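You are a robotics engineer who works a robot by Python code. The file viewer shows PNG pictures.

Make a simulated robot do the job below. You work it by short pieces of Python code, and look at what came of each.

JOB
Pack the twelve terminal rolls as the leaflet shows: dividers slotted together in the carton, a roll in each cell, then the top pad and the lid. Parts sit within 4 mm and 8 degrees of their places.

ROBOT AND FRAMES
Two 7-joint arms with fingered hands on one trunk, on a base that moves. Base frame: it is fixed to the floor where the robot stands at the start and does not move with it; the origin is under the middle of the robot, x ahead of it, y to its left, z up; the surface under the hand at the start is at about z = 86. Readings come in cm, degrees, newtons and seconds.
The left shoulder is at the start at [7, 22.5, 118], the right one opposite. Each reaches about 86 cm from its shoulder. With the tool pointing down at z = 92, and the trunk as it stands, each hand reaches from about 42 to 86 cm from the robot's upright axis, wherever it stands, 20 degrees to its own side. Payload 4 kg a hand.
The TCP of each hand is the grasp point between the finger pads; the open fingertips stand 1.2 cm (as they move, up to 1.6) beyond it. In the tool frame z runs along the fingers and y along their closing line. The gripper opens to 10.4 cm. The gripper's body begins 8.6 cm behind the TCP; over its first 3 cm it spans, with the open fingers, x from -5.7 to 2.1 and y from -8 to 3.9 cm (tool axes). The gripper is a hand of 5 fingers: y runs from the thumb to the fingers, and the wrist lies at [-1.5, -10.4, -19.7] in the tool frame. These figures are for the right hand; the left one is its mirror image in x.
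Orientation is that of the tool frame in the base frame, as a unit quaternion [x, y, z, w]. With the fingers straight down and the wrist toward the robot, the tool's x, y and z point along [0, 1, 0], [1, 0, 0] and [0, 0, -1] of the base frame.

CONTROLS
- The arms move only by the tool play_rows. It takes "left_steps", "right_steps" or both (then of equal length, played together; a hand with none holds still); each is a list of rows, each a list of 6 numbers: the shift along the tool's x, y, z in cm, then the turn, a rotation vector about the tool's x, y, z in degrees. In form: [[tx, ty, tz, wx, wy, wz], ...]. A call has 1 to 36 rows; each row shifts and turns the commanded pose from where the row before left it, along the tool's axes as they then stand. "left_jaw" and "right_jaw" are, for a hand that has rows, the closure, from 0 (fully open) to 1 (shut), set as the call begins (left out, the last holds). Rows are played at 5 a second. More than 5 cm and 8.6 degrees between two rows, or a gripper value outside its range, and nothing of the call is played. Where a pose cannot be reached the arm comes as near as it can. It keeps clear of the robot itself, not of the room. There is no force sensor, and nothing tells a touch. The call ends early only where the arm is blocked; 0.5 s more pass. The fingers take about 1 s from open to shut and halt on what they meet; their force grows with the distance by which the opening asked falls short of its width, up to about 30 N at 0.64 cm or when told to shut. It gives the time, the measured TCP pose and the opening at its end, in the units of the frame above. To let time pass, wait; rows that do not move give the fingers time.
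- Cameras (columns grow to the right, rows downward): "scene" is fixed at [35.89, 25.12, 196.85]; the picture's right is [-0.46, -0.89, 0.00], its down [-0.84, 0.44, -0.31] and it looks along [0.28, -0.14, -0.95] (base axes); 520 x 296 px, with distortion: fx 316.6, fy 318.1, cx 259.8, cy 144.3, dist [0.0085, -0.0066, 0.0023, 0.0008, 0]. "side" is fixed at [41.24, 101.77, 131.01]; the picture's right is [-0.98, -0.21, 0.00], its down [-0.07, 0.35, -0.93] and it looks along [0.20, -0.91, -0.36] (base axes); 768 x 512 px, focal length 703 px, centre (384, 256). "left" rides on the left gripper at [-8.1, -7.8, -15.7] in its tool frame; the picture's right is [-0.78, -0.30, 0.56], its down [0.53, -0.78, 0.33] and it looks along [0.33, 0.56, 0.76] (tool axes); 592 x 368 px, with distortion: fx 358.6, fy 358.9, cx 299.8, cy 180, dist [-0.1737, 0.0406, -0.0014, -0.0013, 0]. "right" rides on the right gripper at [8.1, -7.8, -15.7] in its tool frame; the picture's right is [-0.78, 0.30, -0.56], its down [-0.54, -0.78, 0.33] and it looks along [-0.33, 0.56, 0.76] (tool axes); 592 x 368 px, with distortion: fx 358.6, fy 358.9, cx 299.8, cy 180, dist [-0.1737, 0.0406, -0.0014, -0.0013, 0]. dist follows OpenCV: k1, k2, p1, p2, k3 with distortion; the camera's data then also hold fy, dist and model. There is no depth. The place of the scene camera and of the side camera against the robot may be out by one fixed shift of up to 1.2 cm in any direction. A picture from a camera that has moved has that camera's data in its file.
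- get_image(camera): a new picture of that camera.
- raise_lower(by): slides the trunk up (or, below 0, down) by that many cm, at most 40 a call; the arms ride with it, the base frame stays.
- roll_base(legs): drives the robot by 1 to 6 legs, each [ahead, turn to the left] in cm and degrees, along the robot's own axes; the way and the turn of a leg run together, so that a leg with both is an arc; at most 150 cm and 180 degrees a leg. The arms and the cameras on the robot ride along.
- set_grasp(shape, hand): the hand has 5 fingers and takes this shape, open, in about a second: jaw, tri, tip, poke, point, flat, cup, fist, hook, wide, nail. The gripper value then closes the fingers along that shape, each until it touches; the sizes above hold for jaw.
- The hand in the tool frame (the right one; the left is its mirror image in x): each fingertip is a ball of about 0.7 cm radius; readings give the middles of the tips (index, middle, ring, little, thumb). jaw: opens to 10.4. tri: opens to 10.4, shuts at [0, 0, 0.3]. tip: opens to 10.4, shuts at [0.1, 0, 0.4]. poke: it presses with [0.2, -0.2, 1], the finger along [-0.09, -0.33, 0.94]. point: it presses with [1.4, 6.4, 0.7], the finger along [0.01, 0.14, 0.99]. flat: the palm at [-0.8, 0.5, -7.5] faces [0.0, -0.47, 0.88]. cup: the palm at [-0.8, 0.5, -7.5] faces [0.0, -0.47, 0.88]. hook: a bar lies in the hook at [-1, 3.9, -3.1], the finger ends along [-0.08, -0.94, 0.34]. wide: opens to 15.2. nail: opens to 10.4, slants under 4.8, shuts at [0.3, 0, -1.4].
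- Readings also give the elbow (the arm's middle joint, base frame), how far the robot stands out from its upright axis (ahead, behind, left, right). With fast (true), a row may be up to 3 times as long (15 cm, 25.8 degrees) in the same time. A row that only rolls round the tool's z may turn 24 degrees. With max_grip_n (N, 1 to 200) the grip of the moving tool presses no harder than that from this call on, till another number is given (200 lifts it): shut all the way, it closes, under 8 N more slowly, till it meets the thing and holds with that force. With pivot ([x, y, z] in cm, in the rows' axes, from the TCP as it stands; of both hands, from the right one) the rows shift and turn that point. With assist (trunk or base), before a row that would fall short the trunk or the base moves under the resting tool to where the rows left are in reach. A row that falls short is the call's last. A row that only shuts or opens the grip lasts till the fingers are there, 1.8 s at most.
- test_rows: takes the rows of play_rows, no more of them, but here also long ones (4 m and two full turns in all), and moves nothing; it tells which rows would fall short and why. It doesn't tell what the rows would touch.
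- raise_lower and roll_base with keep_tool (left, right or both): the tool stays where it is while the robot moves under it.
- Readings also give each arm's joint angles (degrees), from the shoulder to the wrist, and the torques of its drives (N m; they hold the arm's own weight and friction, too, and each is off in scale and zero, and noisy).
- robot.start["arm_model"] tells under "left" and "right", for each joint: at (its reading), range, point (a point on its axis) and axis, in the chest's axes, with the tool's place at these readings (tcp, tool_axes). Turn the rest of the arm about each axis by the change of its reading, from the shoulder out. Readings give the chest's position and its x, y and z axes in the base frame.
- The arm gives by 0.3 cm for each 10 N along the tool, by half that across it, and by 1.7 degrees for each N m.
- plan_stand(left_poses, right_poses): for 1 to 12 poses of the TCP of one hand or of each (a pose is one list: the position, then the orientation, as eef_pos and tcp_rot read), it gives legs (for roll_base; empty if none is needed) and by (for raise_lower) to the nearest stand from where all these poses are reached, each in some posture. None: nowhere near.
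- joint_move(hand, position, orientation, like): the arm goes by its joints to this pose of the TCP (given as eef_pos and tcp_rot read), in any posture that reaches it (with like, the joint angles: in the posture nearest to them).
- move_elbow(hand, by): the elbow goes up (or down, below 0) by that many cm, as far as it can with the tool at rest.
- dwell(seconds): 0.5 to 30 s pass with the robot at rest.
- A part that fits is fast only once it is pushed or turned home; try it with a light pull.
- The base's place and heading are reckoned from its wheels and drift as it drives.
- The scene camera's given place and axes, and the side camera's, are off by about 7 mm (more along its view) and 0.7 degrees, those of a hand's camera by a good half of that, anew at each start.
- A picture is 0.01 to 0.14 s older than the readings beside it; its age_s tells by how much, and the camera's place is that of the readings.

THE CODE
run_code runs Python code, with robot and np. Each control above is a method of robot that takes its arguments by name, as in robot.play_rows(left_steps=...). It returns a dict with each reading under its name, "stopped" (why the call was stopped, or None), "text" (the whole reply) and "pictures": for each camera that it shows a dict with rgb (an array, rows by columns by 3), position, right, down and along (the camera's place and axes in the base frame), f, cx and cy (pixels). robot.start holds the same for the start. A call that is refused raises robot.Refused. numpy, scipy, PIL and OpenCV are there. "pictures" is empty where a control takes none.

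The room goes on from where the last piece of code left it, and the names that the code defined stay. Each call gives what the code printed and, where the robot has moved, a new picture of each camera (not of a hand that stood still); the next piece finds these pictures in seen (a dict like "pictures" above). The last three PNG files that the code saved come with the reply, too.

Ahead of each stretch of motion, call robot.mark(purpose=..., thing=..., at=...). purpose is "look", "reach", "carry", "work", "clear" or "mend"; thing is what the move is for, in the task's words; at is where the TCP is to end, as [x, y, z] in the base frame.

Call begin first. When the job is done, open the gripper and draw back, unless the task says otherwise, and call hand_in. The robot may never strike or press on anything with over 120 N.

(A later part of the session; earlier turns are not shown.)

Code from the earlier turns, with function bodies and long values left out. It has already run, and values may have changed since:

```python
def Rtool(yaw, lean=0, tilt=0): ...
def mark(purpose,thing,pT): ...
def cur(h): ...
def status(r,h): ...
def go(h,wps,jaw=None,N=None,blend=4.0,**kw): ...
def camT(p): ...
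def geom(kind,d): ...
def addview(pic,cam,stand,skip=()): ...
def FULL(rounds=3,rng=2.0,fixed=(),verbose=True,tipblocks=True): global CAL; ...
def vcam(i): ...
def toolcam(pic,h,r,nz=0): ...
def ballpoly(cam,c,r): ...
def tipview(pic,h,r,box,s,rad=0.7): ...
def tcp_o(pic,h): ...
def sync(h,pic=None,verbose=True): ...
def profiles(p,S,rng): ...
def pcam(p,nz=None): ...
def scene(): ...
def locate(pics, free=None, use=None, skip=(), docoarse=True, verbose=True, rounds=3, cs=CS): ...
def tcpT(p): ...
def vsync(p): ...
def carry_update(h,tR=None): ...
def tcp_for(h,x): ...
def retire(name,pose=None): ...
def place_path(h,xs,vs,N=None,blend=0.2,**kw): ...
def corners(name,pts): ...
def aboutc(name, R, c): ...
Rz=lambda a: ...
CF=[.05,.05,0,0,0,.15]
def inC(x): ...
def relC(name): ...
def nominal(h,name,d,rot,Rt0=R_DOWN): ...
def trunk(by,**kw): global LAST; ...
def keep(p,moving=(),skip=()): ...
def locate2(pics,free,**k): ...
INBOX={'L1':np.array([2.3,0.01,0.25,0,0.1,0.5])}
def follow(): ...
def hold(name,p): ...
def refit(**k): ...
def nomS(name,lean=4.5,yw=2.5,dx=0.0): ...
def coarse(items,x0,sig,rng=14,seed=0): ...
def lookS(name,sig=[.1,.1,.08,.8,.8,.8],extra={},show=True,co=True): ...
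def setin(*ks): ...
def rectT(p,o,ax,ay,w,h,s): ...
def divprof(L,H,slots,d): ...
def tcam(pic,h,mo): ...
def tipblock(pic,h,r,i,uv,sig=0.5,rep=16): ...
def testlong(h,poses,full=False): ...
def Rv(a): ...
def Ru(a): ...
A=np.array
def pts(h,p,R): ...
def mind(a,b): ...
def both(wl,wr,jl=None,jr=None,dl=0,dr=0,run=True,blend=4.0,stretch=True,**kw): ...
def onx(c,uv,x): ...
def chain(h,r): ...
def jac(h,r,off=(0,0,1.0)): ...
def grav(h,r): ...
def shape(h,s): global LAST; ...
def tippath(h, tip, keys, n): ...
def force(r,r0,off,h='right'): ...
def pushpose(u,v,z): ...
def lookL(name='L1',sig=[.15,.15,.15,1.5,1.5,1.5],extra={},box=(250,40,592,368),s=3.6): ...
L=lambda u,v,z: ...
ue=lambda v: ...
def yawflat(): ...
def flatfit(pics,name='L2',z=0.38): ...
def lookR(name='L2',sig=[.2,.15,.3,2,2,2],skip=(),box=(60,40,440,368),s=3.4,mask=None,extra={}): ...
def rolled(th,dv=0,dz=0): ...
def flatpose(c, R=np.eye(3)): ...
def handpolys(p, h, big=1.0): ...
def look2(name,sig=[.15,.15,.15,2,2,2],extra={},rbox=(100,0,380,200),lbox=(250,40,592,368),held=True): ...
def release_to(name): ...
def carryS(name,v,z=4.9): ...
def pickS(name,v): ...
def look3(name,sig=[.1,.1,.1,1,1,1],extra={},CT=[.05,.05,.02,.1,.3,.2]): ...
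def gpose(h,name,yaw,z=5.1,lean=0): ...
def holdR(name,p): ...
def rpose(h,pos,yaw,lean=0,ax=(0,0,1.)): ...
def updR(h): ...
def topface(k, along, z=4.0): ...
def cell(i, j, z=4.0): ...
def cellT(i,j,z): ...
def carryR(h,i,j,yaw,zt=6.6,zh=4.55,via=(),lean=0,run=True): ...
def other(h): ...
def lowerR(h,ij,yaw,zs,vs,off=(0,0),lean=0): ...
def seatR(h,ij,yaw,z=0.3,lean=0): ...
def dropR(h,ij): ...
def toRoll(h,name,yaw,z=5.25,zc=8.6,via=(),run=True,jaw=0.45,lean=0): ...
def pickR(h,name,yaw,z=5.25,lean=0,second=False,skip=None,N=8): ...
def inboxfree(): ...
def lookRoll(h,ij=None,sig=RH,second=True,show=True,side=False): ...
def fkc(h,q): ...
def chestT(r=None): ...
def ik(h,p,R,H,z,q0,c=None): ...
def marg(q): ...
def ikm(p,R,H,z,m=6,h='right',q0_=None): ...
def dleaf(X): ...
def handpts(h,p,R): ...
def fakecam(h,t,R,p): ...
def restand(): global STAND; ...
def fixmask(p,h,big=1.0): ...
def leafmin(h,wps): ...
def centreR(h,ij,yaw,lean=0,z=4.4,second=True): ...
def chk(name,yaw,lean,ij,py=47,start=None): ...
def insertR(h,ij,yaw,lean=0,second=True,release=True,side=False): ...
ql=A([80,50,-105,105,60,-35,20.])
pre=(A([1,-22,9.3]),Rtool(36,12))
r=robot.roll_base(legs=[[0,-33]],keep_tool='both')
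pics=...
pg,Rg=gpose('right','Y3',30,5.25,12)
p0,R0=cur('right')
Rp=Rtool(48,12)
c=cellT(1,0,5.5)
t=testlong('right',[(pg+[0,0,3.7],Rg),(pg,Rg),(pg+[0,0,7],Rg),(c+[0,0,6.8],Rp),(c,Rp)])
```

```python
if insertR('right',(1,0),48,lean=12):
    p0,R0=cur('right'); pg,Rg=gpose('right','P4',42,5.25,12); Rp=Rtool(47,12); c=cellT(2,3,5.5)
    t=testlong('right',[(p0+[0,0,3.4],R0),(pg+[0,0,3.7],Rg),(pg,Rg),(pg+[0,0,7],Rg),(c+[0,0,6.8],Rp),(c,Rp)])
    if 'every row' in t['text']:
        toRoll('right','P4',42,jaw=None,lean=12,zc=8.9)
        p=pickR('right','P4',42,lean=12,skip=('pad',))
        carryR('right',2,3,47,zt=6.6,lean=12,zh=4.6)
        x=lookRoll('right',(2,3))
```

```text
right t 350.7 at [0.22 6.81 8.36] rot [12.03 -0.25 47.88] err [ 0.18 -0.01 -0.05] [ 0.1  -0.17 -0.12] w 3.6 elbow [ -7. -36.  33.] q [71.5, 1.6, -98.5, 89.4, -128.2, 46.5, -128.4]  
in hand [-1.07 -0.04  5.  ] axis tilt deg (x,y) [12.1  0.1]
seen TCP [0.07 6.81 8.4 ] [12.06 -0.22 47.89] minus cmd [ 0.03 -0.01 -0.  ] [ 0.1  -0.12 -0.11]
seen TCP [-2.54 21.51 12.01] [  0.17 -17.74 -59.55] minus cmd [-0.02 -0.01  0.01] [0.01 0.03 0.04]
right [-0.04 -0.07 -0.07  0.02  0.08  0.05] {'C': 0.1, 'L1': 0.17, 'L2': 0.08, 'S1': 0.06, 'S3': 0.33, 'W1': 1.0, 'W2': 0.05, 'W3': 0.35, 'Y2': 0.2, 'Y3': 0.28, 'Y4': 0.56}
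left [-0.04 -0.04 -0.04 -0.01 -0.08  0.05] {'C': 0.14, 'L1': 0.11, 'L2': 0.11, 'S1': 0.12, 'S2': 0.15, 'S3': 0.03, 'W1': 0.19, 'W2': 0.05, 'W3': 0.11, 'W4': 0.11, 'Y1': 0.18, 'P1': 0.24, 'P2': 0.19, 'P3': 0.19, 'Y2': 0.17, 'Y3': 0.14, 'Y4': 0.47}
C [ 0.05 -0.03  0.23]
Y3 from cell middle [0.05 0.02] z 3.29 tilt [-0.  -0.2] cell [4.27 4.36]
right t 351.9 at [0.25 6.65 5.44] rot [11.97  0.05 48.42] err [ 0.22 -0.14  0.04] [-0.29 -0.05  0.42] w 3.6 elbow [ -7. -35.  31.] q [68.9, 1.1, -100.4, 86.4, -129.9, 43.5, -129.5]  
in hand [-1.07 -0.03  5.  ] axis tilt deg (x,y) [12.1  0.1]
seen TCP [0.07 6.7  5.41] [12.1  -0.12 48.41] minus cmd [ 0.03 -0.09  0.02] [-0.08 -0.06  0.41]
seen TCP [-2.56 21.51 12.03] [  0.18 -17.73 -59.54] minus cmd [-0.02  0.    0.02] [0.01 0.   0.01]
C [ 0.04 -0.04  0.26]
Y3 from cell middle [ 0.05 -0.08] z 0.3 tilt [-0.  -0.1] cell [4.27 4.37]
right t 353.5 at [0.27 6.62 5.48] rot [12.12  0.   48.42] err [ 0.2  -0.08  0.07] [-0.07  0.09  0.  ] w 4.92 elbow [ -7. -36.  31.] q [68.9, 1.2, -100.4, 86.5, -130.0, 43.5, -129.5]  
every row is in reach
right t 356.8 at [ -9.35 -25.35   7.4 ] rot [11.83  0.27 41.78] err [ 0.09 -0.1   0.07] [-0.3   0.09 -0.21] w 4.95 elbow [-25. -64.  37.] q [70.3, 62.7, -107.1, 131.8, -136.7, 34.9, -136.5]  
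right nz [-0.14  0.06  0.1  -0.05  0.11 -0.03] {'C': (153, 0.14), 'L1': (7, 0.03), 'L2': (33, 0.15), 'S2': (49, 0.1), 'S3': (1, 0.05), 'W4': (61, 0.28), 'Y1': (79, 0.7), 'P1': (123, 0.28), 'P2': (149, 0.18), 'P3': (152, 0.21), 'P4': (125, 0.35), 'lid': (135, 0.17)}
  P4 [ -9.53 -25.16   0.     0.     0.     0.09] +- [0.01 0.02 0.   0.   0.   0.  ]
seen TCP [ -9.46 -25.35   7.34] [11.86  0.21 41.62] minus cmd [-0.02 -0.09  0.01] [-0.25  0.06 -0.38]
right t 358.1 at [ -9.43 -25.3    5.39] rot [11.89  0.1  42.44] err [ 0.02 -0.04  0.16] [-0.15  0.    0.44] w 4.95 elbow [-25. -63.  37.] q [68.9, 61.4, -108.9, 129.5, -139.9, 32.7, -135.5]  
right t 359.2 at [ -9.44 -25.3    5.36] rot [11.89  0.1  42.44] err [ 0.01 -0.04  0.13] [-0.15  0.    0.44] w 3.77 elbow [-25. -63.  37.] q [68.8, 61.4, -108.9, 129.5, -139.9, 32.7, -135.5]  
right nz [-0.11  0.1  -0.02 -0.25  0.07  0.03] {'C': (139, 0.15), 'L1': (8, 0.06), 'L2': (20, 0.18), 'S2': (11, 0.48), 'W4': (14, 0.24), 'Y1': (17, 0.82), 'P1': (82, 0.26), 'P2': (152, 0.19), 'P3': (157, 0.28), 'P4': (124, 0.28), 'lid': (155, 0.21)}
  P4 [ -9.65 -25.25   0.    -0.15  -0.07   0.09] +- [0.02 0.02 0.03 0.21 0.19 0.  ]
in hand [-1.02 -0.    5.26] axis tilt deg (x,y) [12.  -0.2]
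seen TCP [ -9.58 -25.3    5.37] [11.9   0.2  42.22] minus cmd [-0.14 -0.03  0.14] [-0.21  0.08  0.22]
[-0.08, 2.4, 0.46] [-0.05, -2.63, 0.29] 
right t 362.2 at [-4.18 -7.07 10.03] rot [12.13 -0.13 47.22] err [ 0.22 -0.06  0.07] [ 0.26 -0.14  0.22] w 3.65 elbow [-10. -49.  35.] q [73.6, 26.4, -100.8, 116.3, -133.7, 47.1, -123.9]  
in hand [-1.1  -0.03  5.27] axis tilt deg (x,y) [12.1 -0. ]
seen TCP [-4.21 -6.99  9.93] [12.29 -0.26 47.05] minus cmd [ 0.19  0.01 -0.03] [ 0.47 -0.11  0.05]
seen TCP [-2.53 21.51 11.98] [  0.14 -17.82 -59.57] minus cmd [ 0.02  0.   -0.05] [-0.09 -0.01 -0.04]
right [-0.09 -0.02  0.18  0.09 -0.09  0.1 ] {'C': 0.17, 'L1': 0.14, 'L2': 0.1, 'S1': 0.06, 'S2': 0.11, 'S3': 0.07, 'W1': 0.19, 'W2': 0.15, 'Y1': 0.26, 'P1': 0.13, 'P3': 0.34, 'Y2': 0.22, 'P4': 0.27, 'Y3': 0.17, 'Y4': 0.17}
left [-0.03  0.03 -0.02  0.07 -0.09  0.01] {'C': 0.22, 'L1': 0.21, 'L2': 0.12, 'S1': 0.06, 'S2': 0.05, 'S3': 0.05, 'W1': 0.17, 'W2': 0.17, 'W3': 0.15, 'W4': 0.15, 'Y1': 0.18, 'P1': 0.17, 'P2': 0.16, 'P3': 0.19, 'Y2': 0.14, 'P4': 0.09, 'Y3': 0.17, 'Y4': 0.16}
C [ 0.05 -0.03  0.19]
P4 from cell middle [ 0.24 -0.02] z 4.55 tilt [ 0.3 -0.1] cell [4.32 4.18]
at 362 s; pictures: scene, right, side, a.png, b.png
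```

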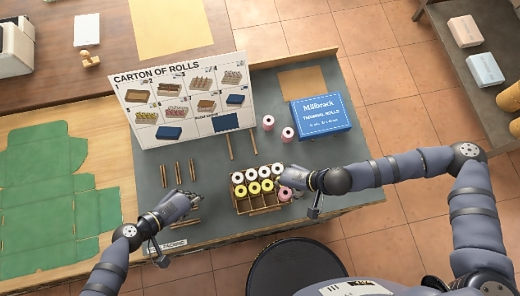

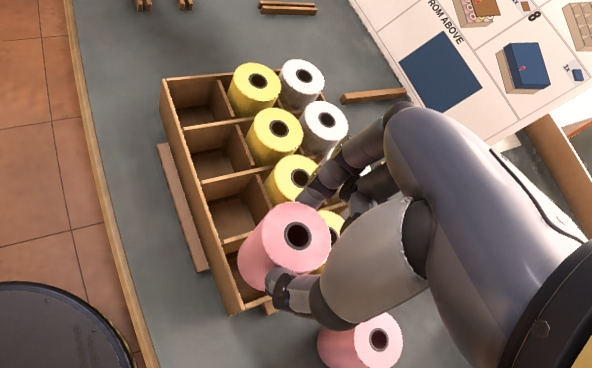

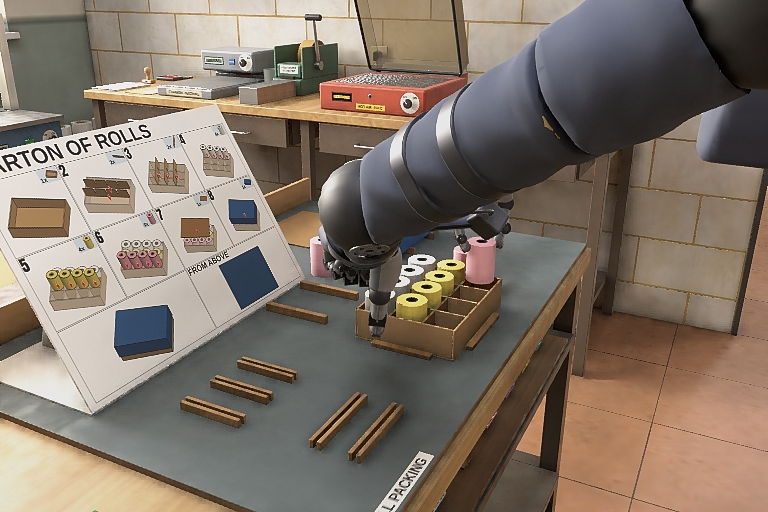

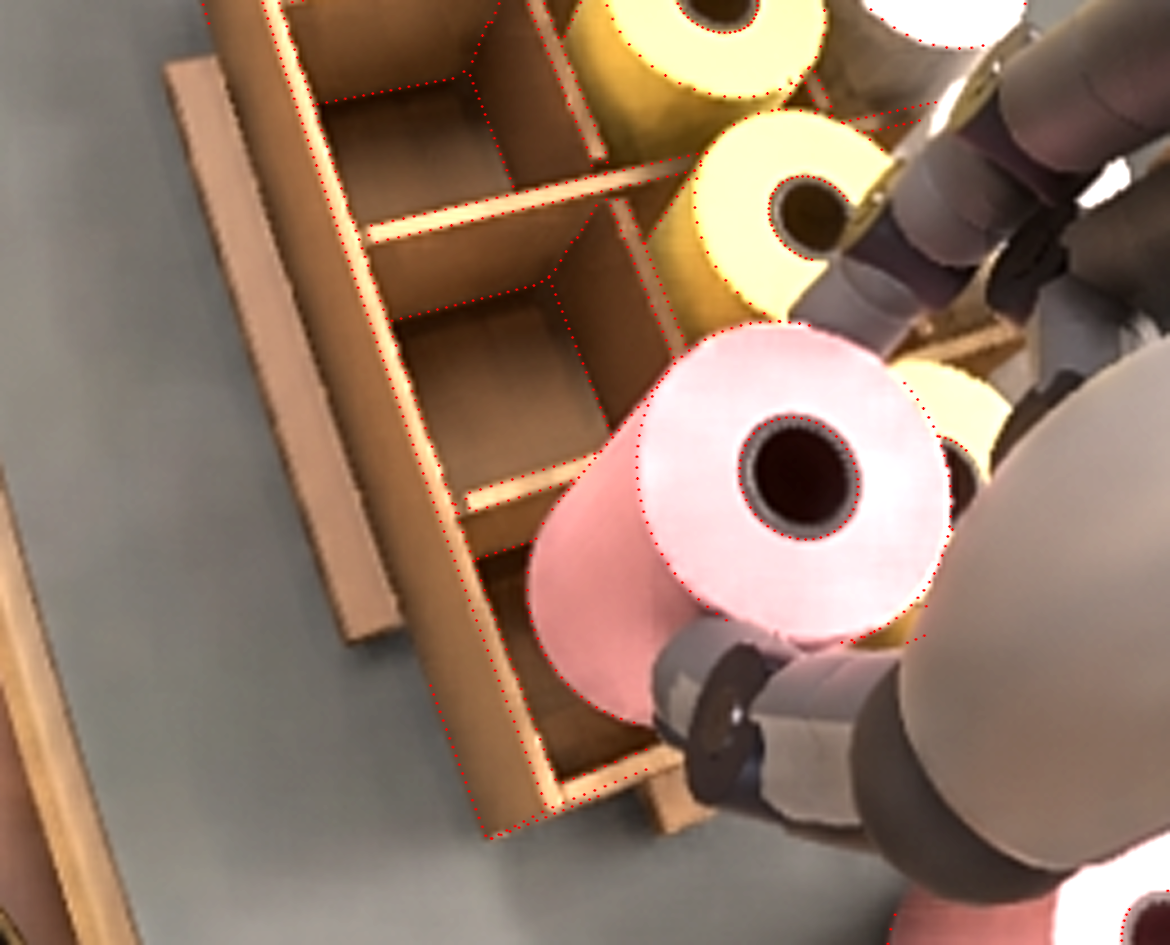

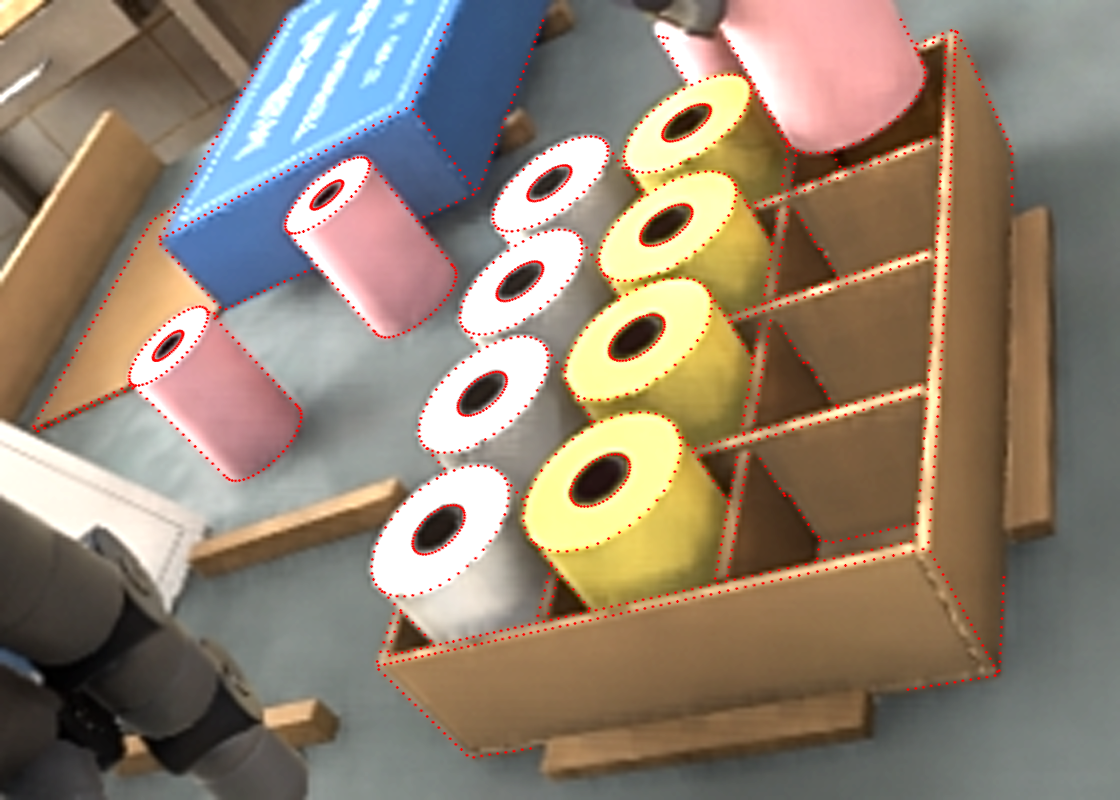

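```python
if insertR('right',(2,3),47,lean=12):
    toRoll('right','P3',45,jaw=None,lean=6,zc=8.6)
    p=pickR('right','P3',45,lean=6,skip=('pad',))
    carryR('right',2,2,47,zt=6.9,lean=6,zh=4.6)
    x=lookRoll('right',(2,2))
```

```text
right t 362.9 at [-4.3  -7.08  9.93] rot [11.8   0.22 47.15] err [ 0.13 -0.13  0.12] [-0.42 -0.16  0.16] w 3.65 elbow [-10. -49.  35.] q [73.6, 26.3, -100.9, 116.6, -133.9, 47.8, -123.6]  
in hand [-1.09 -0.03  5.27] axis tilt deg (x,y) [12.1 -0. ]
seen TCP [-4.44 -7.02  9.82] [12.01  0.17 47.05] minus cmd [-0.01 -0.07  0.01] [-0.24 -0.05  0.05]
seen TCP [-2.5  21.49 11.96] [  0.15 -17.83 -59.59] minus cmd [ 0.03 -0.02 -0.02] [-0.01 -0.01 -0.02]
C [ 0.07 -0.03  0.18]
P4 from cell middle [-0.03 -0.1 ] z 4.44 tilt [-0.2 -0. ] cell [4.32 4.2 ]
right t 364.3 at [-4.46 -6.91  8.86] rot [12.27  0.11 46.99] err [-0.05  0.02  0.18] [ 0.02  0.12 -0.01] w 3.65 elbow [-10. -49.  34.] q [72.1, 26.0, -101.4, 115.5, -135.2, 46.7, -123.7]  
in hand [-1.1  -0.03  5.26] axis tilt deg (x,y) [12.2 -0.1]
seen TCP [-4.5  -6.84  8.68] [12.34  0.04 47.08] minus cmd [-0.09  0.1   0.  ] [0.11 0.12 0.08]
seen TCP [-2.53 21.51 11.97] [  0.16 -17.81 -59.57] minus cmd [-0.02  0.02  0.01] [ 0.02 -0.01  0.03]
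right [ 0.08  0.05  0.    0.06 -0.03  0.12] {'C': 0.16, 'L1': 0.16, 'L2': 0.09, 'S1': 0.09, 'S2': 0.21, 'S3': 0.05, 'W1': 0.18, 'W2': 0.2, 'Y1': 0.26, 'P1': 0.36, 'P3': 0.2, 'Y2': 0.23, 'P4': 0.34, 'Y3': 0.18, 'Y4': 0.17}
left [-0.03  0.02 -0.01  0.05 -0.1   0.03] {'C': 0.22, 'L1': 0.13, 'L2': 0.09, 'S1': 0.09, 'S2': 0.09, 'S3': 0.09, 'W1': 0.2, 'W2': 0.16, 'W3': 0.17, 'W4': 0.15, 'Y1': 0.14, 'P1': 0.17, 'P2': 0.17, 'P3': 0.28, 'Y2': 0.14, 'P4': 0.13, 'Y3': 0.15, 'Y4': 0.15}
C [ 0.06 -0.04  0.2 ]
P4 from cell middle [-0.08  0.12] z 3.31 tilt [0.1 0. ] cell [4.33 4.19]
right t 365.7 at [-4.38 -7.    5.82] rot [12.27  0.11 46.99] err [ 0.04 -0.05  0.17] [ 0.05 -0.   -0.01] w 3.65 elbow [-11. -49.  32.] q [68.9, 25.6, -102.8, 112.3, -138.5, 44.2, -124.3]  
in hand [-1.1  -0.03  5.27] axis tilt deg (x,y) [12.1 -0. ]
seen TCP [-4.36 -6.93  5.77] [12.23  0.09 46.94] minus cmd [0.05 0.01 0.12] [ 0.03 -0.05 -0.06]
seen TCP [-2.49 21.54 11.98] [  0.15 -17.79 -59.63] minus cmd [0.03 0.03 0.02] [ 0.01  0.02 -0.06]
C [ 0.06 -0.03  0.09]
P4 from cell middle [ 0.06 -0.01] z 0.38 tilt [-0.  0.] cell [4.34 4.19]
right t 367.2 at [-4.4  -6.99  5.86] rot [12.27  0.11 46.99] err [-0.03 -0.06  0.09] [0.02 0.05 0.04] w 4.95 elbow [-11. -49.  32.] q [68.9, 25.6, -102.7, 112.4, -138.5, 44.2, -124.2]  
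right t 369.0 at [  0.79 -14.99   7.34] rot [ 5.79  0.31 44.75] err [ 0.08 -0.23 -0.  ] [-0.37  0.07 -0.25] w 4.99 elbow [-12. -54.  36.] q [74.9, 35.3, -104.1, 113.1, -133.5, 42.4, -132.4]  
right nz [-0.19  0.06  0.02 -0.12  0.13  0.05] {'C': (381, 0.22), 'L1': (31, 0.26), 'L2': (116, 0.08), 'S1': (79, 0.09), 'S2': (48, 0.17), 'S3': (88, 0.11), 'W2': (85, 0.18), 'W3': (102, 0.2), 'W4': (103, 0.23), 'Y1': (106, 0.16), 'P1': (38, 0.39), 'P3': (140, 0.3), 'Y2': (106, 0.21), 'P4': (113, 0.35), 'Y4': (89, 0.24), 'lid': (24, 0.07)}
  P3 [  0.64 -14.73   0.     0.     0.     0.09] +- [0.01 0.01 0.   0.   0.   0.  ]
seen TCP [  0.65 -14.88   7.28] [ 5.75  0.25 44.62] minus cmd [-0.05 -0.12 -0.06] [-0.35  0.   -0.38]
right t 370.0 at [  0.95 -14.67   5.38] rot [ 6.23 -0.26 45.23] err [0.24 0.13 0.14] [ 0.34 -0.02  0.23] w 4.99 elbow [-13. -53.  35.] q [72.5, 34.6, -104.6, 110.7, -135.7, 40.2, -132.8]  
right t 371.5 at [  0.94 -14.66   5.38] rot [ 6.23 -0.26 45.23] err [0.23 0.14 0.14] [ 0.34 -0.02  0.23] w 3.6 elbow [-13. -53.  35.] q [72.5, 34.6, -104.6, 110.8, -135.8, 40.2, -132.8]  
right nz [ 0.11  0.08  0.08 -0.1   0.18  0.13] {'C': (372, 0.26), 'L1': (30, 0.32), 'L2': (100, 0.1), 'S1': (19, 0.2), 'S2': (42, 0.16), 'S3': (91, 0.14), 'W2': (29, 0.21), 'W3': (103, 0.27), 'W4': (104, 0.37), 'Y1': (107, 0.19), 'P1': (85, 0.38), 'P3': (127, 0.38), 'Y2': (108, 0.19), 'P4': (120, 0.3), 'Y4': (23, 0.22), 'lid': (15, 0.75)}
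  P3 [  0.7  -14.73   0.     0.04  -0.39   0.09] +- [0.02 0.02 0.03 0.2  0.2  0.  ]
in hand [-0.54 -0.07  5.3 ] axis tilt deg (x,y) [ 6.2 -0.1]
seen TCP [  0.74 -14.7    5.33] [ 5.98 -0.19 45.06] minus cmd [0.03 0.1  0.09] [ 0.12 -0.15  0.06]
[0.03, 2.39, 0.49] [0.0, -2.62, 0.28] 
right t 374.2 at [-4.39 -2.46  9.95] rot [ 6.2   0.15 47.11] err [ 0.03 -0.08  0.02] [-0.05  0.    0.1 ] w 3.59 elbow [ -8. -44.  34.] q [75.1, 15.7, -101.6, 113.7, -138.4, 55.7, -117.5]  
in hand [-0.56 -0.04  5.32] axis tilt deg (x,y) [ 6.4 -0.5]
seen TCP [-4.54 -2.49  9.9 ] [ 6.41  0.2  47.08] minus cmd [-0.12 -0.11 -0.02] [0.06 0.19 0.08]
seen TCP [-2.51 21.54 11.97] [  0.12 -17.82 -59.6 ] minus cmd [-0.01 -0.   -0.01] [-0.04  0.01  0.02]
right [-0.05  0.09 -0.01 -0.04 -0.02  0.1 ] {'C': 0.2, 'L1': 0.15, 'L2': 0.07, 'S1': 0.06, 'S2': 0.3, 'S3': 0.13, 'W1': 0.14, 'W2': 0.18, 'Y1': 0.57, 'P3': 0.32, 'Y2': 0.32, 'P4': 0.41, 'Y3': 0.17, 'Y4': 0.2}
left [-0.06  0.04 -0.    0.08 -0.06  0.02] {'C': 0.25, 'L1': 0.07, 'L2': 0.1, 'S1': 0.08, 'S2': 0.32, 'S3': 0.08, 'W1': 0.19, 'W2': 0.14, 'W3': 0.16, 'W4': 0.15, 'Y1': 0.09, 'P1': 0.19, 'P2': 0.18, 'P3': 0.15, 'Y2': 0.13, 'P4': 0.22, 'Y3': 0.17, 'Y4': 0.2}
C [ 0.06 -0.03  0.14]
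P3 from cell middle [-0.11 -0.11] z 4.55 tilt [ 0.2 -0.2] cell [4.31 4.23]
at 374 s; pictures: scene, right, side, a.png, b.png
```

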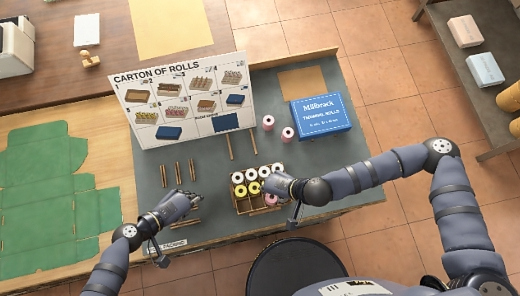

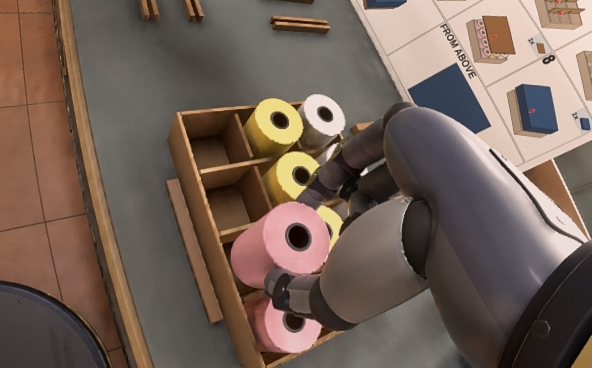

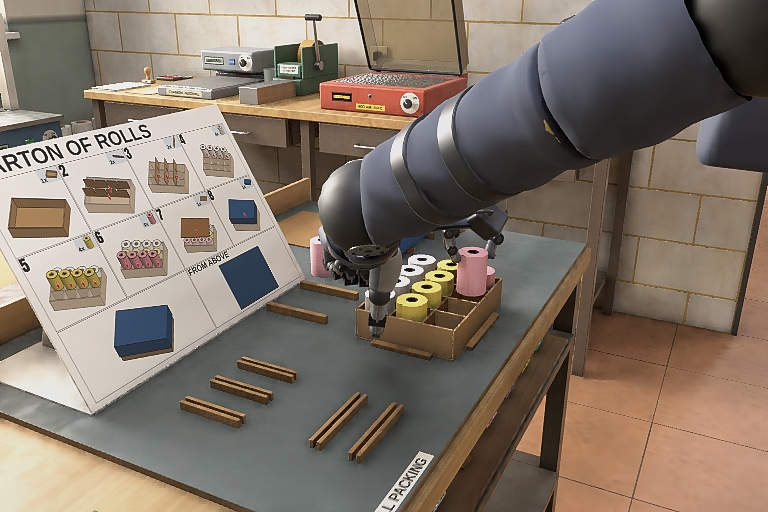

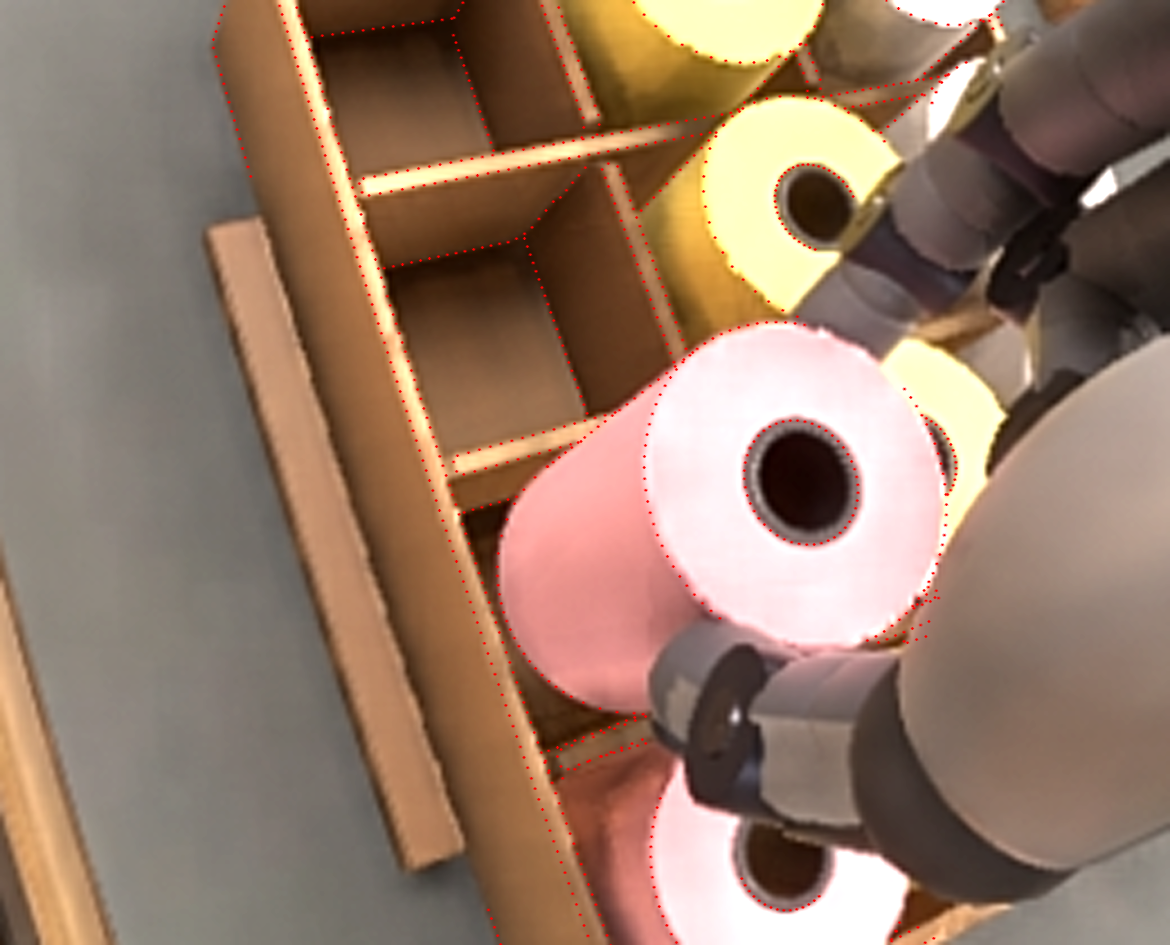

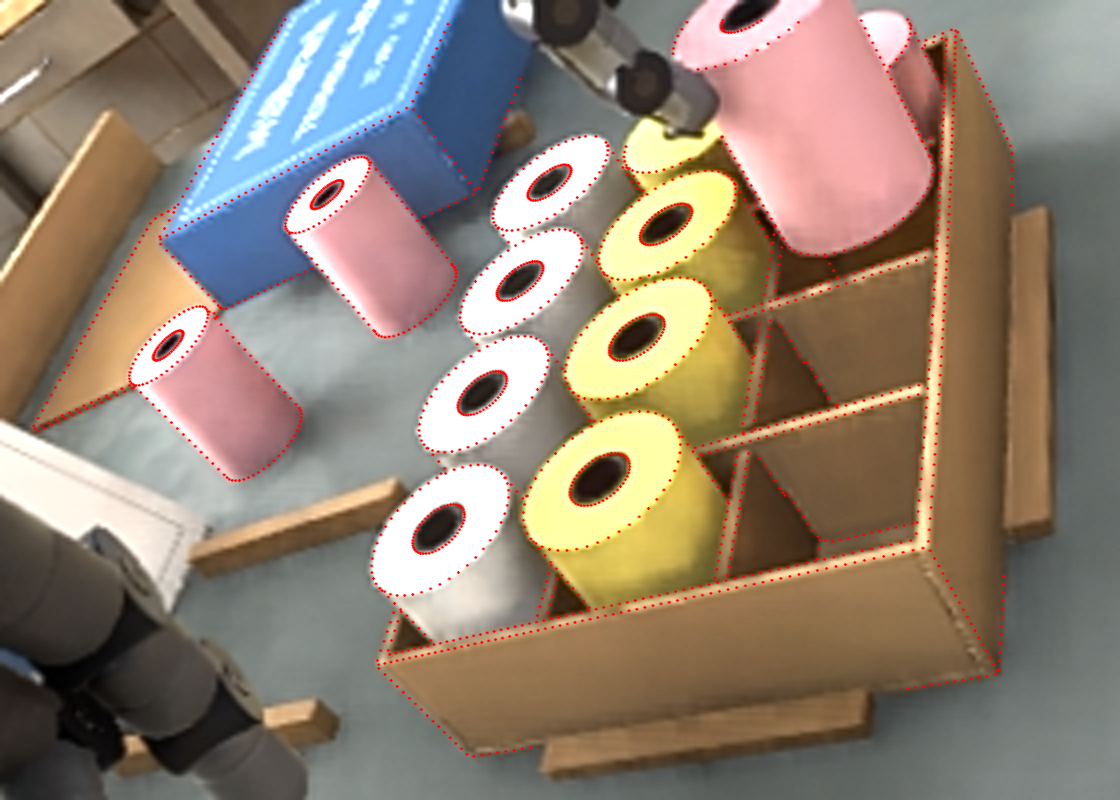

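```python
if insertR('right',(2,2),47,lean=6):
    p0,R0=cur('right')
    for nm,y,l,ij in(('P1',10,14,(2,0)),('P2',22,6,(2,1))):
        pg,Rg=gpose('right',nm,y,5.25,l); Rp=Rtool(47,l); c=cellT(*ij,5.5)
        t=testlong('right',[(p0+[0,0,3.4],R0),(pg+[0,0,3.7],Rg),(pg,Rg),(pg+[0,0,7],Rg),(c+[0,0,6.8],Rp),(c,Rp)]); print(dleaf(handpts('right',pg,Rg)).round(1))
    if 'every row' in t['text']:
        toRoll('right','P2',22,jaw=None,lean=6,zc=8.9)
        p=pickR('right','P2',22,lean=6,skip=('pad',))
        carryR('right',2,1,47,zt=7.2,lean=6,zh=4.6)
        x=lookRoll('right',(2,1))
```

```text
right t 375.7 at [-4.16 -2.35  8.82] rot [ 6.2   0.15 47.11] err [0.25 0.01 0.16] [ 0.12 -0.35  0.1 ] w 3.59 elbow [ -8. -44.  34.] q [73.8, 15.4, -102.4, 112.1, -139.8, 54.6, -117.7]  
in hand [-0.56 -0.05  5.3 ] axis tilt deg (x,y) [ 6.4 -0.5]
seen TCP [-4.31 -2.38  8.62] [ 6.46  0.17 47.08] minus cmd [ 0.1  -0.02 -0.03] [ 0.28 -0.15  0.07]
seen TCP [-2.51 21.5  11.96] [  0.15 -17.82 -59.59] minus cmd [-0.   -0.04 -0.01] [ 0.02 -0.02  0.02]
right [-0.08  0.07  0.05 -0.03 -0.02  0.09] {'C': 0.2, 'L1': 0.04, 'L2': 0.06, 'S1': 0.06, 'S2': 0.19, 'S3': 0.14, 'W1': 0.15, 'W2': 0.24, 'P3': 0.26, 'Y2': 0.67, 'P4': 0.33, 'Y3': 0.21, 'Y4': 0.17}
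left [-0.04  0.01  0.01  0.06 -0.09  0.02] {'C': 0.24, 'L1': 0.09, 'L2': 0.1, 'S1': 0.05, 'S3': 0.11, 'W1': 0.18, 'W2': 0.13, 'W3': 0.13, 'W4': 0.16, 'Y1': 0.18, 'P1': 0.17, 'P2': 0.17, 'P3': 0.1, 'Y2': 0.12, 'P4': 0.22, 'Y3': 0.17, 'Y4': 0.21}
C [ 0.06 -0.05  0.15]
P3 from cell middle [0.12 0.01] z 3.29 tilt [ 0.3 -0.2] cell [4.31 4.21]
right t 377.0 at [-4.36 -2.32  5.73] rot [ 6.54  0.74 46.98] err [0.04 0.04 0.11] [-0.11  0.22 -0.02] w 3.59 elbow [ -8. -43.  32.] q [70.9, 14.6, -104.2, 108.8, -142.3, 52.4, -118.1]  
in hand [-0.55 -0.03  5.3 ] axis tilt deg (x,y) [ 6.3 -0.7]
seen TCP [-4.37 -2.29  5.66] [ 6.49  0.87 47.07] minus cmd [0.03 0.08 0.05] [-0.24  0.28  0.07]
seen TCP [-2.52 21.52 11.98] [  0.09 -17.8  -59.55] minus cmd [-0.01  0.03  0.02] [-0.02  0.06  0.02]
C [ 0.05 -0.06  0.17]
P3 from cell middle [0.01 0.08] z 0.33 tilt [-0.   0.3] cell [4.32 4.22]
right t 378.5 at [-4.38 -2.34  5.78] rot [ 6.54  0.74 46.98] err [-0.01 -0.05  0.12] [ 0.13 -0.06 -0.09] w 4.98 elbow [ -8. -43.  32.] q [71.0, 14.6, -104.2, 108.9, -142.3, 52.4, -118.0]  
every row is in reach
[18.9  4.1  6.5 14.7 20.8 23. ]
every row is in reach
[25.7 11.1 13.2 22.1 27.7 29.9]
right t 381.3 at [ 16.65 -13.94   7.61] rot [ 6.08 -0.12 21.76] err [-0.08 -0.1   0.27] [ 0.12 -0.08 -0.24] w 5.0 elbow [ -8. -46.  35.] q [76.1, 20.9, -98.8, 83.3, -128.0, 44.9, -125.3]  
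right nz [ 0.01 -0.04 -0.02  0.12  0.11  0.14] {'C': (147, 0.17), 'L1': (5, 0.75), 'S2': (24, 0.23), 'W3': (2, 0.51), 'W4': (74, 0.63), 'P1': (147, 0.28), 'P2': (137, 0.28), 'lid': (42, 0.25)}
  P2 [ 16.7  -13.78   0.     0.     0.     0.09] +- [0.01 0.01 0.   0.   0.   0.  ]
seen TCP [ 16.67 -13.83   7.5 ] [ 5.95 -0.19 21.75] minus cmd [-0.05  0.01  0.16] [ 0.02 -0.19 -0.25]
right t 382.3 at [ 16.75 -13.84   5.23] rot [ 6.01 -0.06 22.34] err [ 0.01  0.03 -0.01] [ 0.03 -0.06  0.34] w 5.0 elbow [ -8. -46.  34.] q [74.0, 20.1, -99.6, 80.8, -129.3, 42.5, -126.0]  
right t 383.4 at [ 16.75 -13.83   5.26] rot [ 6.02  0.1  22.35] err [0.01 0.04 0.02] [-0.02  0.1   0.35] w 3.65 elbow [ -8. -46.  34.] q [74.0, 20.1, -99.6, 80.8, -129.3, 42.5, -125.9]  
right nz [-0.01  0.    0.16  0.13  0.02  0.07] {'C': (139, 0.2), 'S2': (14, 0.14), 'W4': (64, 0.83), 'P1': (149, 0.21), 'P2': (132, 0.3), 'lid': (37, 0.19)}
  P2 [ 16.67 -13.77   0.01  -0.    -0.16   0.09] +- [0.02 0.02 0.03 0.2  0.2  0.  ]
in hand [-0.44  0.    5.14] axis tilt deg (x,y) [ 6.1 -0. ]
seen TCP [ 16.69 -13.87   5.17] [ 6.03 -0.14 22.24] minus cmd [-0.05 -0.   -0.07] [ 0.08 -0.12  0.24]
[0.02, 2.36, 0.42] [0.0, -2.61, 0.26] 
right t 386.8 at [-4.33  1.97  9.83] rot [ 6.26  0.08 46.69] err [ 0.12 -0.08  0.07] [ 0.06  0.17 -0.31] w 3.39 elbow [ -7. -39.  34.] q [75.2, 7.4, -101.7, 107.3, -138.1, 56.7, -115.1]  
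in hand [-0.48 -0.04  5.16] axis tilt deg (x,y) [6.5 0.4]
seen TCP [-4.5   2.09  9.75] [ 6.25  0.24 46.77] minus cmd [-0.06  0.05 -0.01] [-0.07  0.28 -0.23]
seen TCP [-2.53 21.53 11.98] [  0.11 -17.8  -59.55] minus cmd [-0.01  0.   -0.  ] [ 0.01 -0.02  0.01]
right [ 0.01 -0.06  0.08  0.07  0.02 -0.01] {'C': 0.18, 'L1': 0.33, 'L2': 0.07, 'S1': 0.12, 'S2': 0.24, 'S3': 0.26, 'W1': 0.25, 'W4': 0.18, 'Y1': 0.27, 'P2': 0.26, 'P3': 0.45, 'P4': 0.21, 'Y3': 0.17, 'Y4': 0.28}
left [-0.04  0.01 -0.02  0.04 -0.07 -0.  ] {'C': 0.2, 'L1': 0.03, 'L2': 0.08, 'S1': 0.07, 'S3': 0.38, 'W1': 0.19, 'W2': 0.12, 'W3': 0.17, 'W4': 0.24, 'Y1': 0.06, 'P1': 0.18, 'P2': 0.15, 'P3': 0.42, 'Y2': 0.07, 'P4': 0.26, 'Y3': 0.2, 'Y4': 0.18}
C [ 0.05 -0.04  0.17]
P2 from cell middle [-0.08 -0.04] z 4.57 tilt [-0.6  0.2] cell [4.29 4.24]
at 387 s; pictures: scene, right, side, a.png, b.png
```

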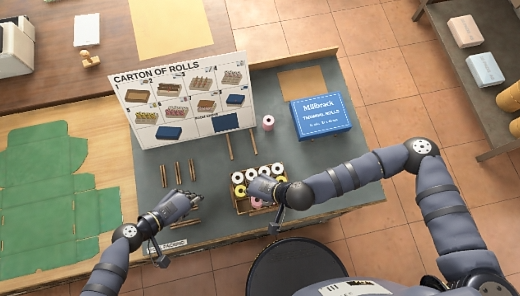

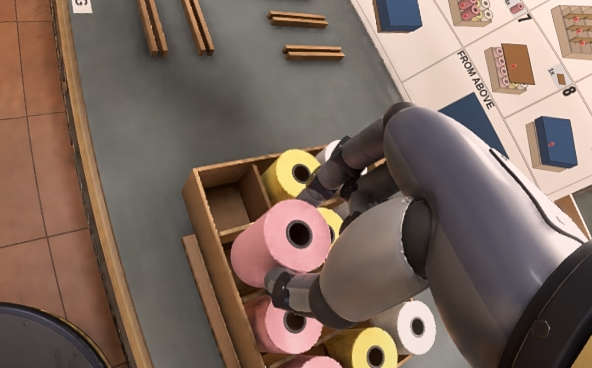

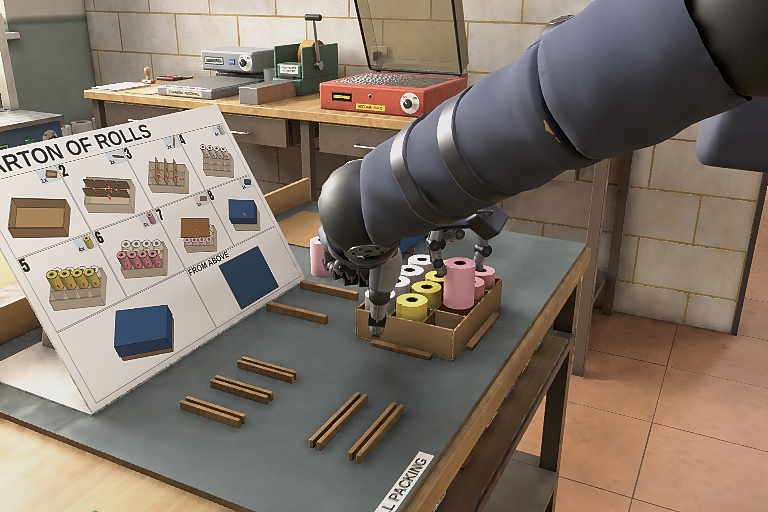

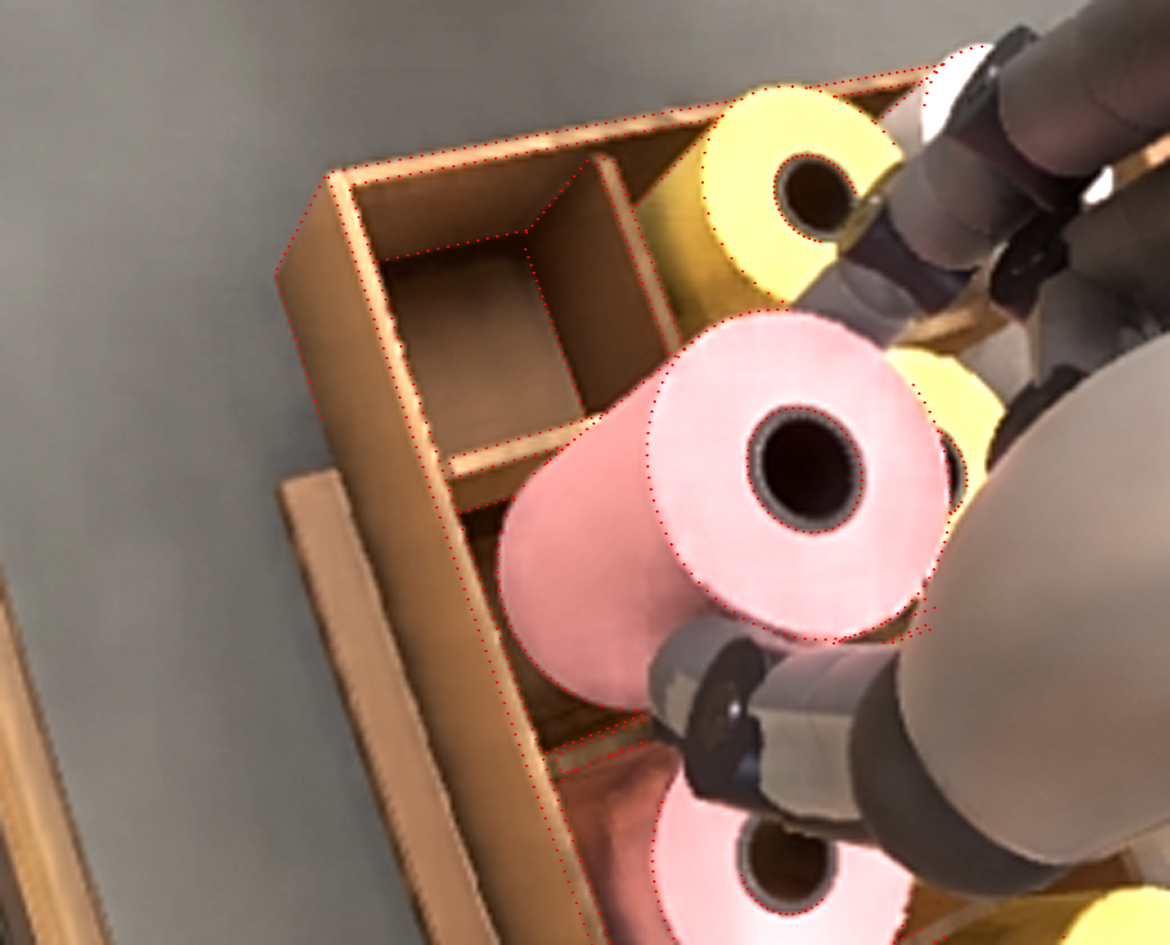

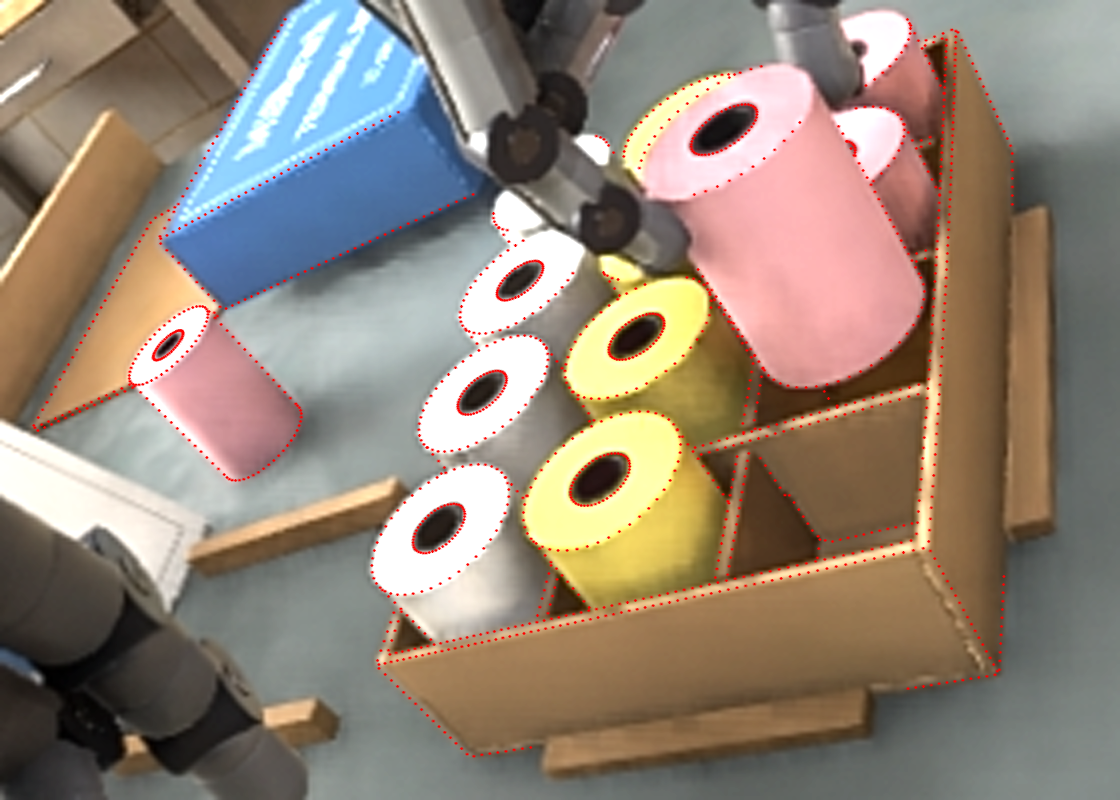

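```python
if insertR('right',(2,1),47,lean=6):
    via=[(A([12,-8.5,9.0]),Rtool(18,12),4,5)]
    p0,R0=cur('right'); pg,Rg=gpose('right','P1',5,5.25,14)
    print(leafmin('right',[(p0+[0,0,3.2],None,1.6,1.0)]+via+[(pg+[0,0,3.6],Rg,4,1.0),(pg,None,1.4)]))
    toRoll('right','P1',5,jaw=None,lean=14,zc=8.9,via=via)
    p=pickR('right','P1',5,lean=14,skip=('pad',)); KEEP_P1=p
    carryR('right',2,0,48,zt=7.2,lean=14,zh=4.6,via=[(A([12,-5,12.5]),Rtool(18,14),4,5)])
    x=lookRoll('right',(2,0))
```

```text
right t 388.3 at [-4.24  1.96  8.53] rot [ 6.37 -0.16 47.24] err [ 0.2  -0.11  0.05] [-0.26  0.03  0.25] w 3.39 elbow [ -7. -39.  34.] q [73.8, 7.6, -102.7, 106.2, -139.9, 54.9, -115.5]  
in hand [-0.49 -0.05  5.14] axis tilt deg (x,y) [6.7 0.5]
seen TCP [-4.39  2.07  8.46] [ 6.54 -0.28 47.24] minus cmd [ 0.05 -0.01 -0.02] [-0.05  0.08  0.25]
seen TCP [-2.51 21.49 11.98] [  0.14 -17.79 -59.56] minus cmd [ 0.02 -0.04  0.  ] [ 0.03 -0.02  0.  ]
right [-0.1  -0.01 -0.03 -0.03 -0.02  0.01] {'C': 0.16, 'L1': 0.53, 'L2': 0.08, 'S1': 0.09, 'S2': 0.3, 'S3': 0.09, 'W1': 0.36, 'W4': 0.26, 'Y1': 0.3, 'P2': 0.3, 'P3': 0.44, 'P4': 0.18, 'Y3': 0.2, 'Y4': 0.87}
left [-0.05 -0.01  0.01  0.03 -0.08  0.02] {'C': 0.22, 'L1': 0.17, 'L2': 0.12, 'S1': 0.05, 'W1': 0.18, 'W2': 0.12, 'W3': 0.2, 'W4': 0.61, 'Y1': 0.14, 'P1': 0.19, 'P2': 0.15, 'P3': 0.24, 'Y2': 0.13, 'P4': 0.32, 'Y3': 0.18, 'Y4': 0.19}
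C [ 0.08 -0.05  0.17]
P2 from cell middle [ 0.02 -0.02] z 3.29 tilt [-0.2  0. ] cell [4.29 4.22]
right t 389.8 at [-4.26  1.98  5.53] rot [ 6.91 -0.62 46.75] err [ 0.16 -0.09  0.08] [ 0.25  0.04 -0.25] w 3.39 elbow [ -8. -39.  31.] q [70.3, 7.7, -104.6, 103.6, -144.2, 52.4, -114.7]  
in hand [-0.47 -0.07  5.1 ] axis tilt deg (x,y) [6.7 0.6]
seen TCP [-4.35  2.04  5.42] [ 6.74 -0.61 46.79] minus cmd [ 0.07 -0.03 -0.03] [ 0.12 -0.07 -0.21]
seen TCP [-2.53 21.52 11.97] [  0.07 -17.82 -59.52] minus cmd [-0.02  0.03 -0.01] [-0.06  0.05  0.02]
C [ 0.06 -0.06  0.22]
P2 from cell middle [ 0.07 -0.04] z 0.29 tilt [ 0.1 -0. ] cell [4.29 4.2 ]
right t 391.3 at [-4.25  2.01  5.52] rot [ 6.91 -0.62 46.75] err [ 0.1  -0.02  0.1 ] [ 0.12  0.11 -0.04] w 4.97 elbow [ -7. -39.  32.] q [70.3, 7.6, -104.6, 103.5, -144.1, 52.4, -114.7]  
[29.1, 29.8, 28.9, 26.1, 22.9, 19.7, 16.5, 13.2, 9.9, 7.3, 5.7, 5.0, 4.5, 4.3]
right t 394.3 at [22.97 -8.18  7.36] rot [13.6   0.12  5.08] err [0.29 0.05 0.03] [-0.4   0.08  0.08] w 4.98 elbow [ -7. -39.  34.] q [73.1, 7.0, -93.8, 62.7, -129.1, 45.7, -113.8]  
right nz [ 0.01 -0.03  0.03  0.03  0.05 -0.01] {'P1': (120, 0.25), 'lid': (33, 0.11)}
  P1 [22.64 -8.09  0.    0.    0.    0.09] +- [0.04 0.02 0.   0.   0.   0.  ]
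seen TCP [22.88 -8.21  7.42] [13.68  0.07  5.24] minus cmd [0.2  0.02 0.1 ] [-0.32  0.05  0.24]
right t 395.4 at [22.58 -8.24  5.28] rot [14.11 -0.18  5.2 ] err [-0.07 -0.    0.05] [ 0.13 -0.17  0.2 ] w 4.98 elbow [ -7. -39.  32.] q [71.1, 6.7, -94.6, 61.5, -131.1, 43.4, -112.6]  
right t 396.9 at [22.59 -8.24  5.3 ] rot [14.11 -0.18  5.2 ] err [-0.06 -0.01  0.07] [ 0.13 -0.17  0.2 ] w 3.28 elbow [ -7. -39.  32.] q [71.1, 6.7, -94.5, 61.5, -131.1, 43.4, -112.6]  
right nz [ 0.02 -0.    0.01 -0.    0.03 -0.01] {'P1': (120, 0.38), 'lid': (42, 0.09)}
  P1 [22.53 -8.13 -0.    0.06  0.08  0.09] +- [0.09 0.03 0.03 0.22 0.26 0.  ]
in hand [-1.21 -0.08  5.16] axis tilt deg (x,y) [13.9  0.2]
seen TCP [22.61 -8.21  5.3 ] [14.1  -0.13  5.11] minus cmd [-0.04  0.02  0.08] [ 0.11 -0.12  0.11]
[0.02, 2.34, 0.44] [0.03, -2.6, 0.35] 
right t 400.6 at [-4.47  6.68  9.75] rot [13.93 -0.13 47.78] err [-0.02 -0.04 -0.16] [-0.13 -0.02 -0.22] w 3.34 elbow [ -6. -36.  33.] q [73.9, 2.6, -100.7, 99.0, -132.3, 48.8, -117.3]  
in hand [-1.2  -0.07  5.12] axis tilt deg (x,y) [14.2 -0.7]
seen TCP [-4.52  6.83  9.71] [13.97 -0.15 47.7 ] minus cmd [-0.07  0.11 -0.19] [-0.08 -0.01 -0.3 ]
seen TCP [-2.53 21.51 12.  ] [  0.14 -17.76 -59.51] minus cmd [-0.   -0.01  0.03] [ 0.09 -0.03  0.03]
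right [-0.09 -0.03  0.   -0.01  0.03  0.03] {'C': 0.25, 'L1': 0.19, 'L2': 0.12, 'S1': 0.08, 'S2': 0.67, 'S3': 0.13, 'W3': 0.2, 'W4': 0.15, 'P1': 0.28, 'P2': 0.4, 'P3': 0.16, 'Y2': 0.46, 'Y3': 1.09, 'Y4': 0.07}
left [-0.04 -0.04 -0.02 -0.02 -0.09  0.  ] {'C': 0.18, 'L1': 0.1, 'L2': 0.09, 'S1': 0.22, 'W1': 0.16, 'W2': 0.12, 'W3': 0.2, 'W4': 0.45, 'Y1': 0.14, 'P1': 0.17, 'P2': 0.26, 'P3': 0.28, 'Y2': 0.14, 'P4': 0.17, 'Y3': 0.14, 'Y4': 0.08}
C [ 0.07 -0.03  0.22]
P1 from cell middle [-0.07  0.09] z 4.45 tilt [ 0.4 -0.9] cell [4.27 4.39]
at 401 s; pictures: scene, right, side, a.png, b.png
```

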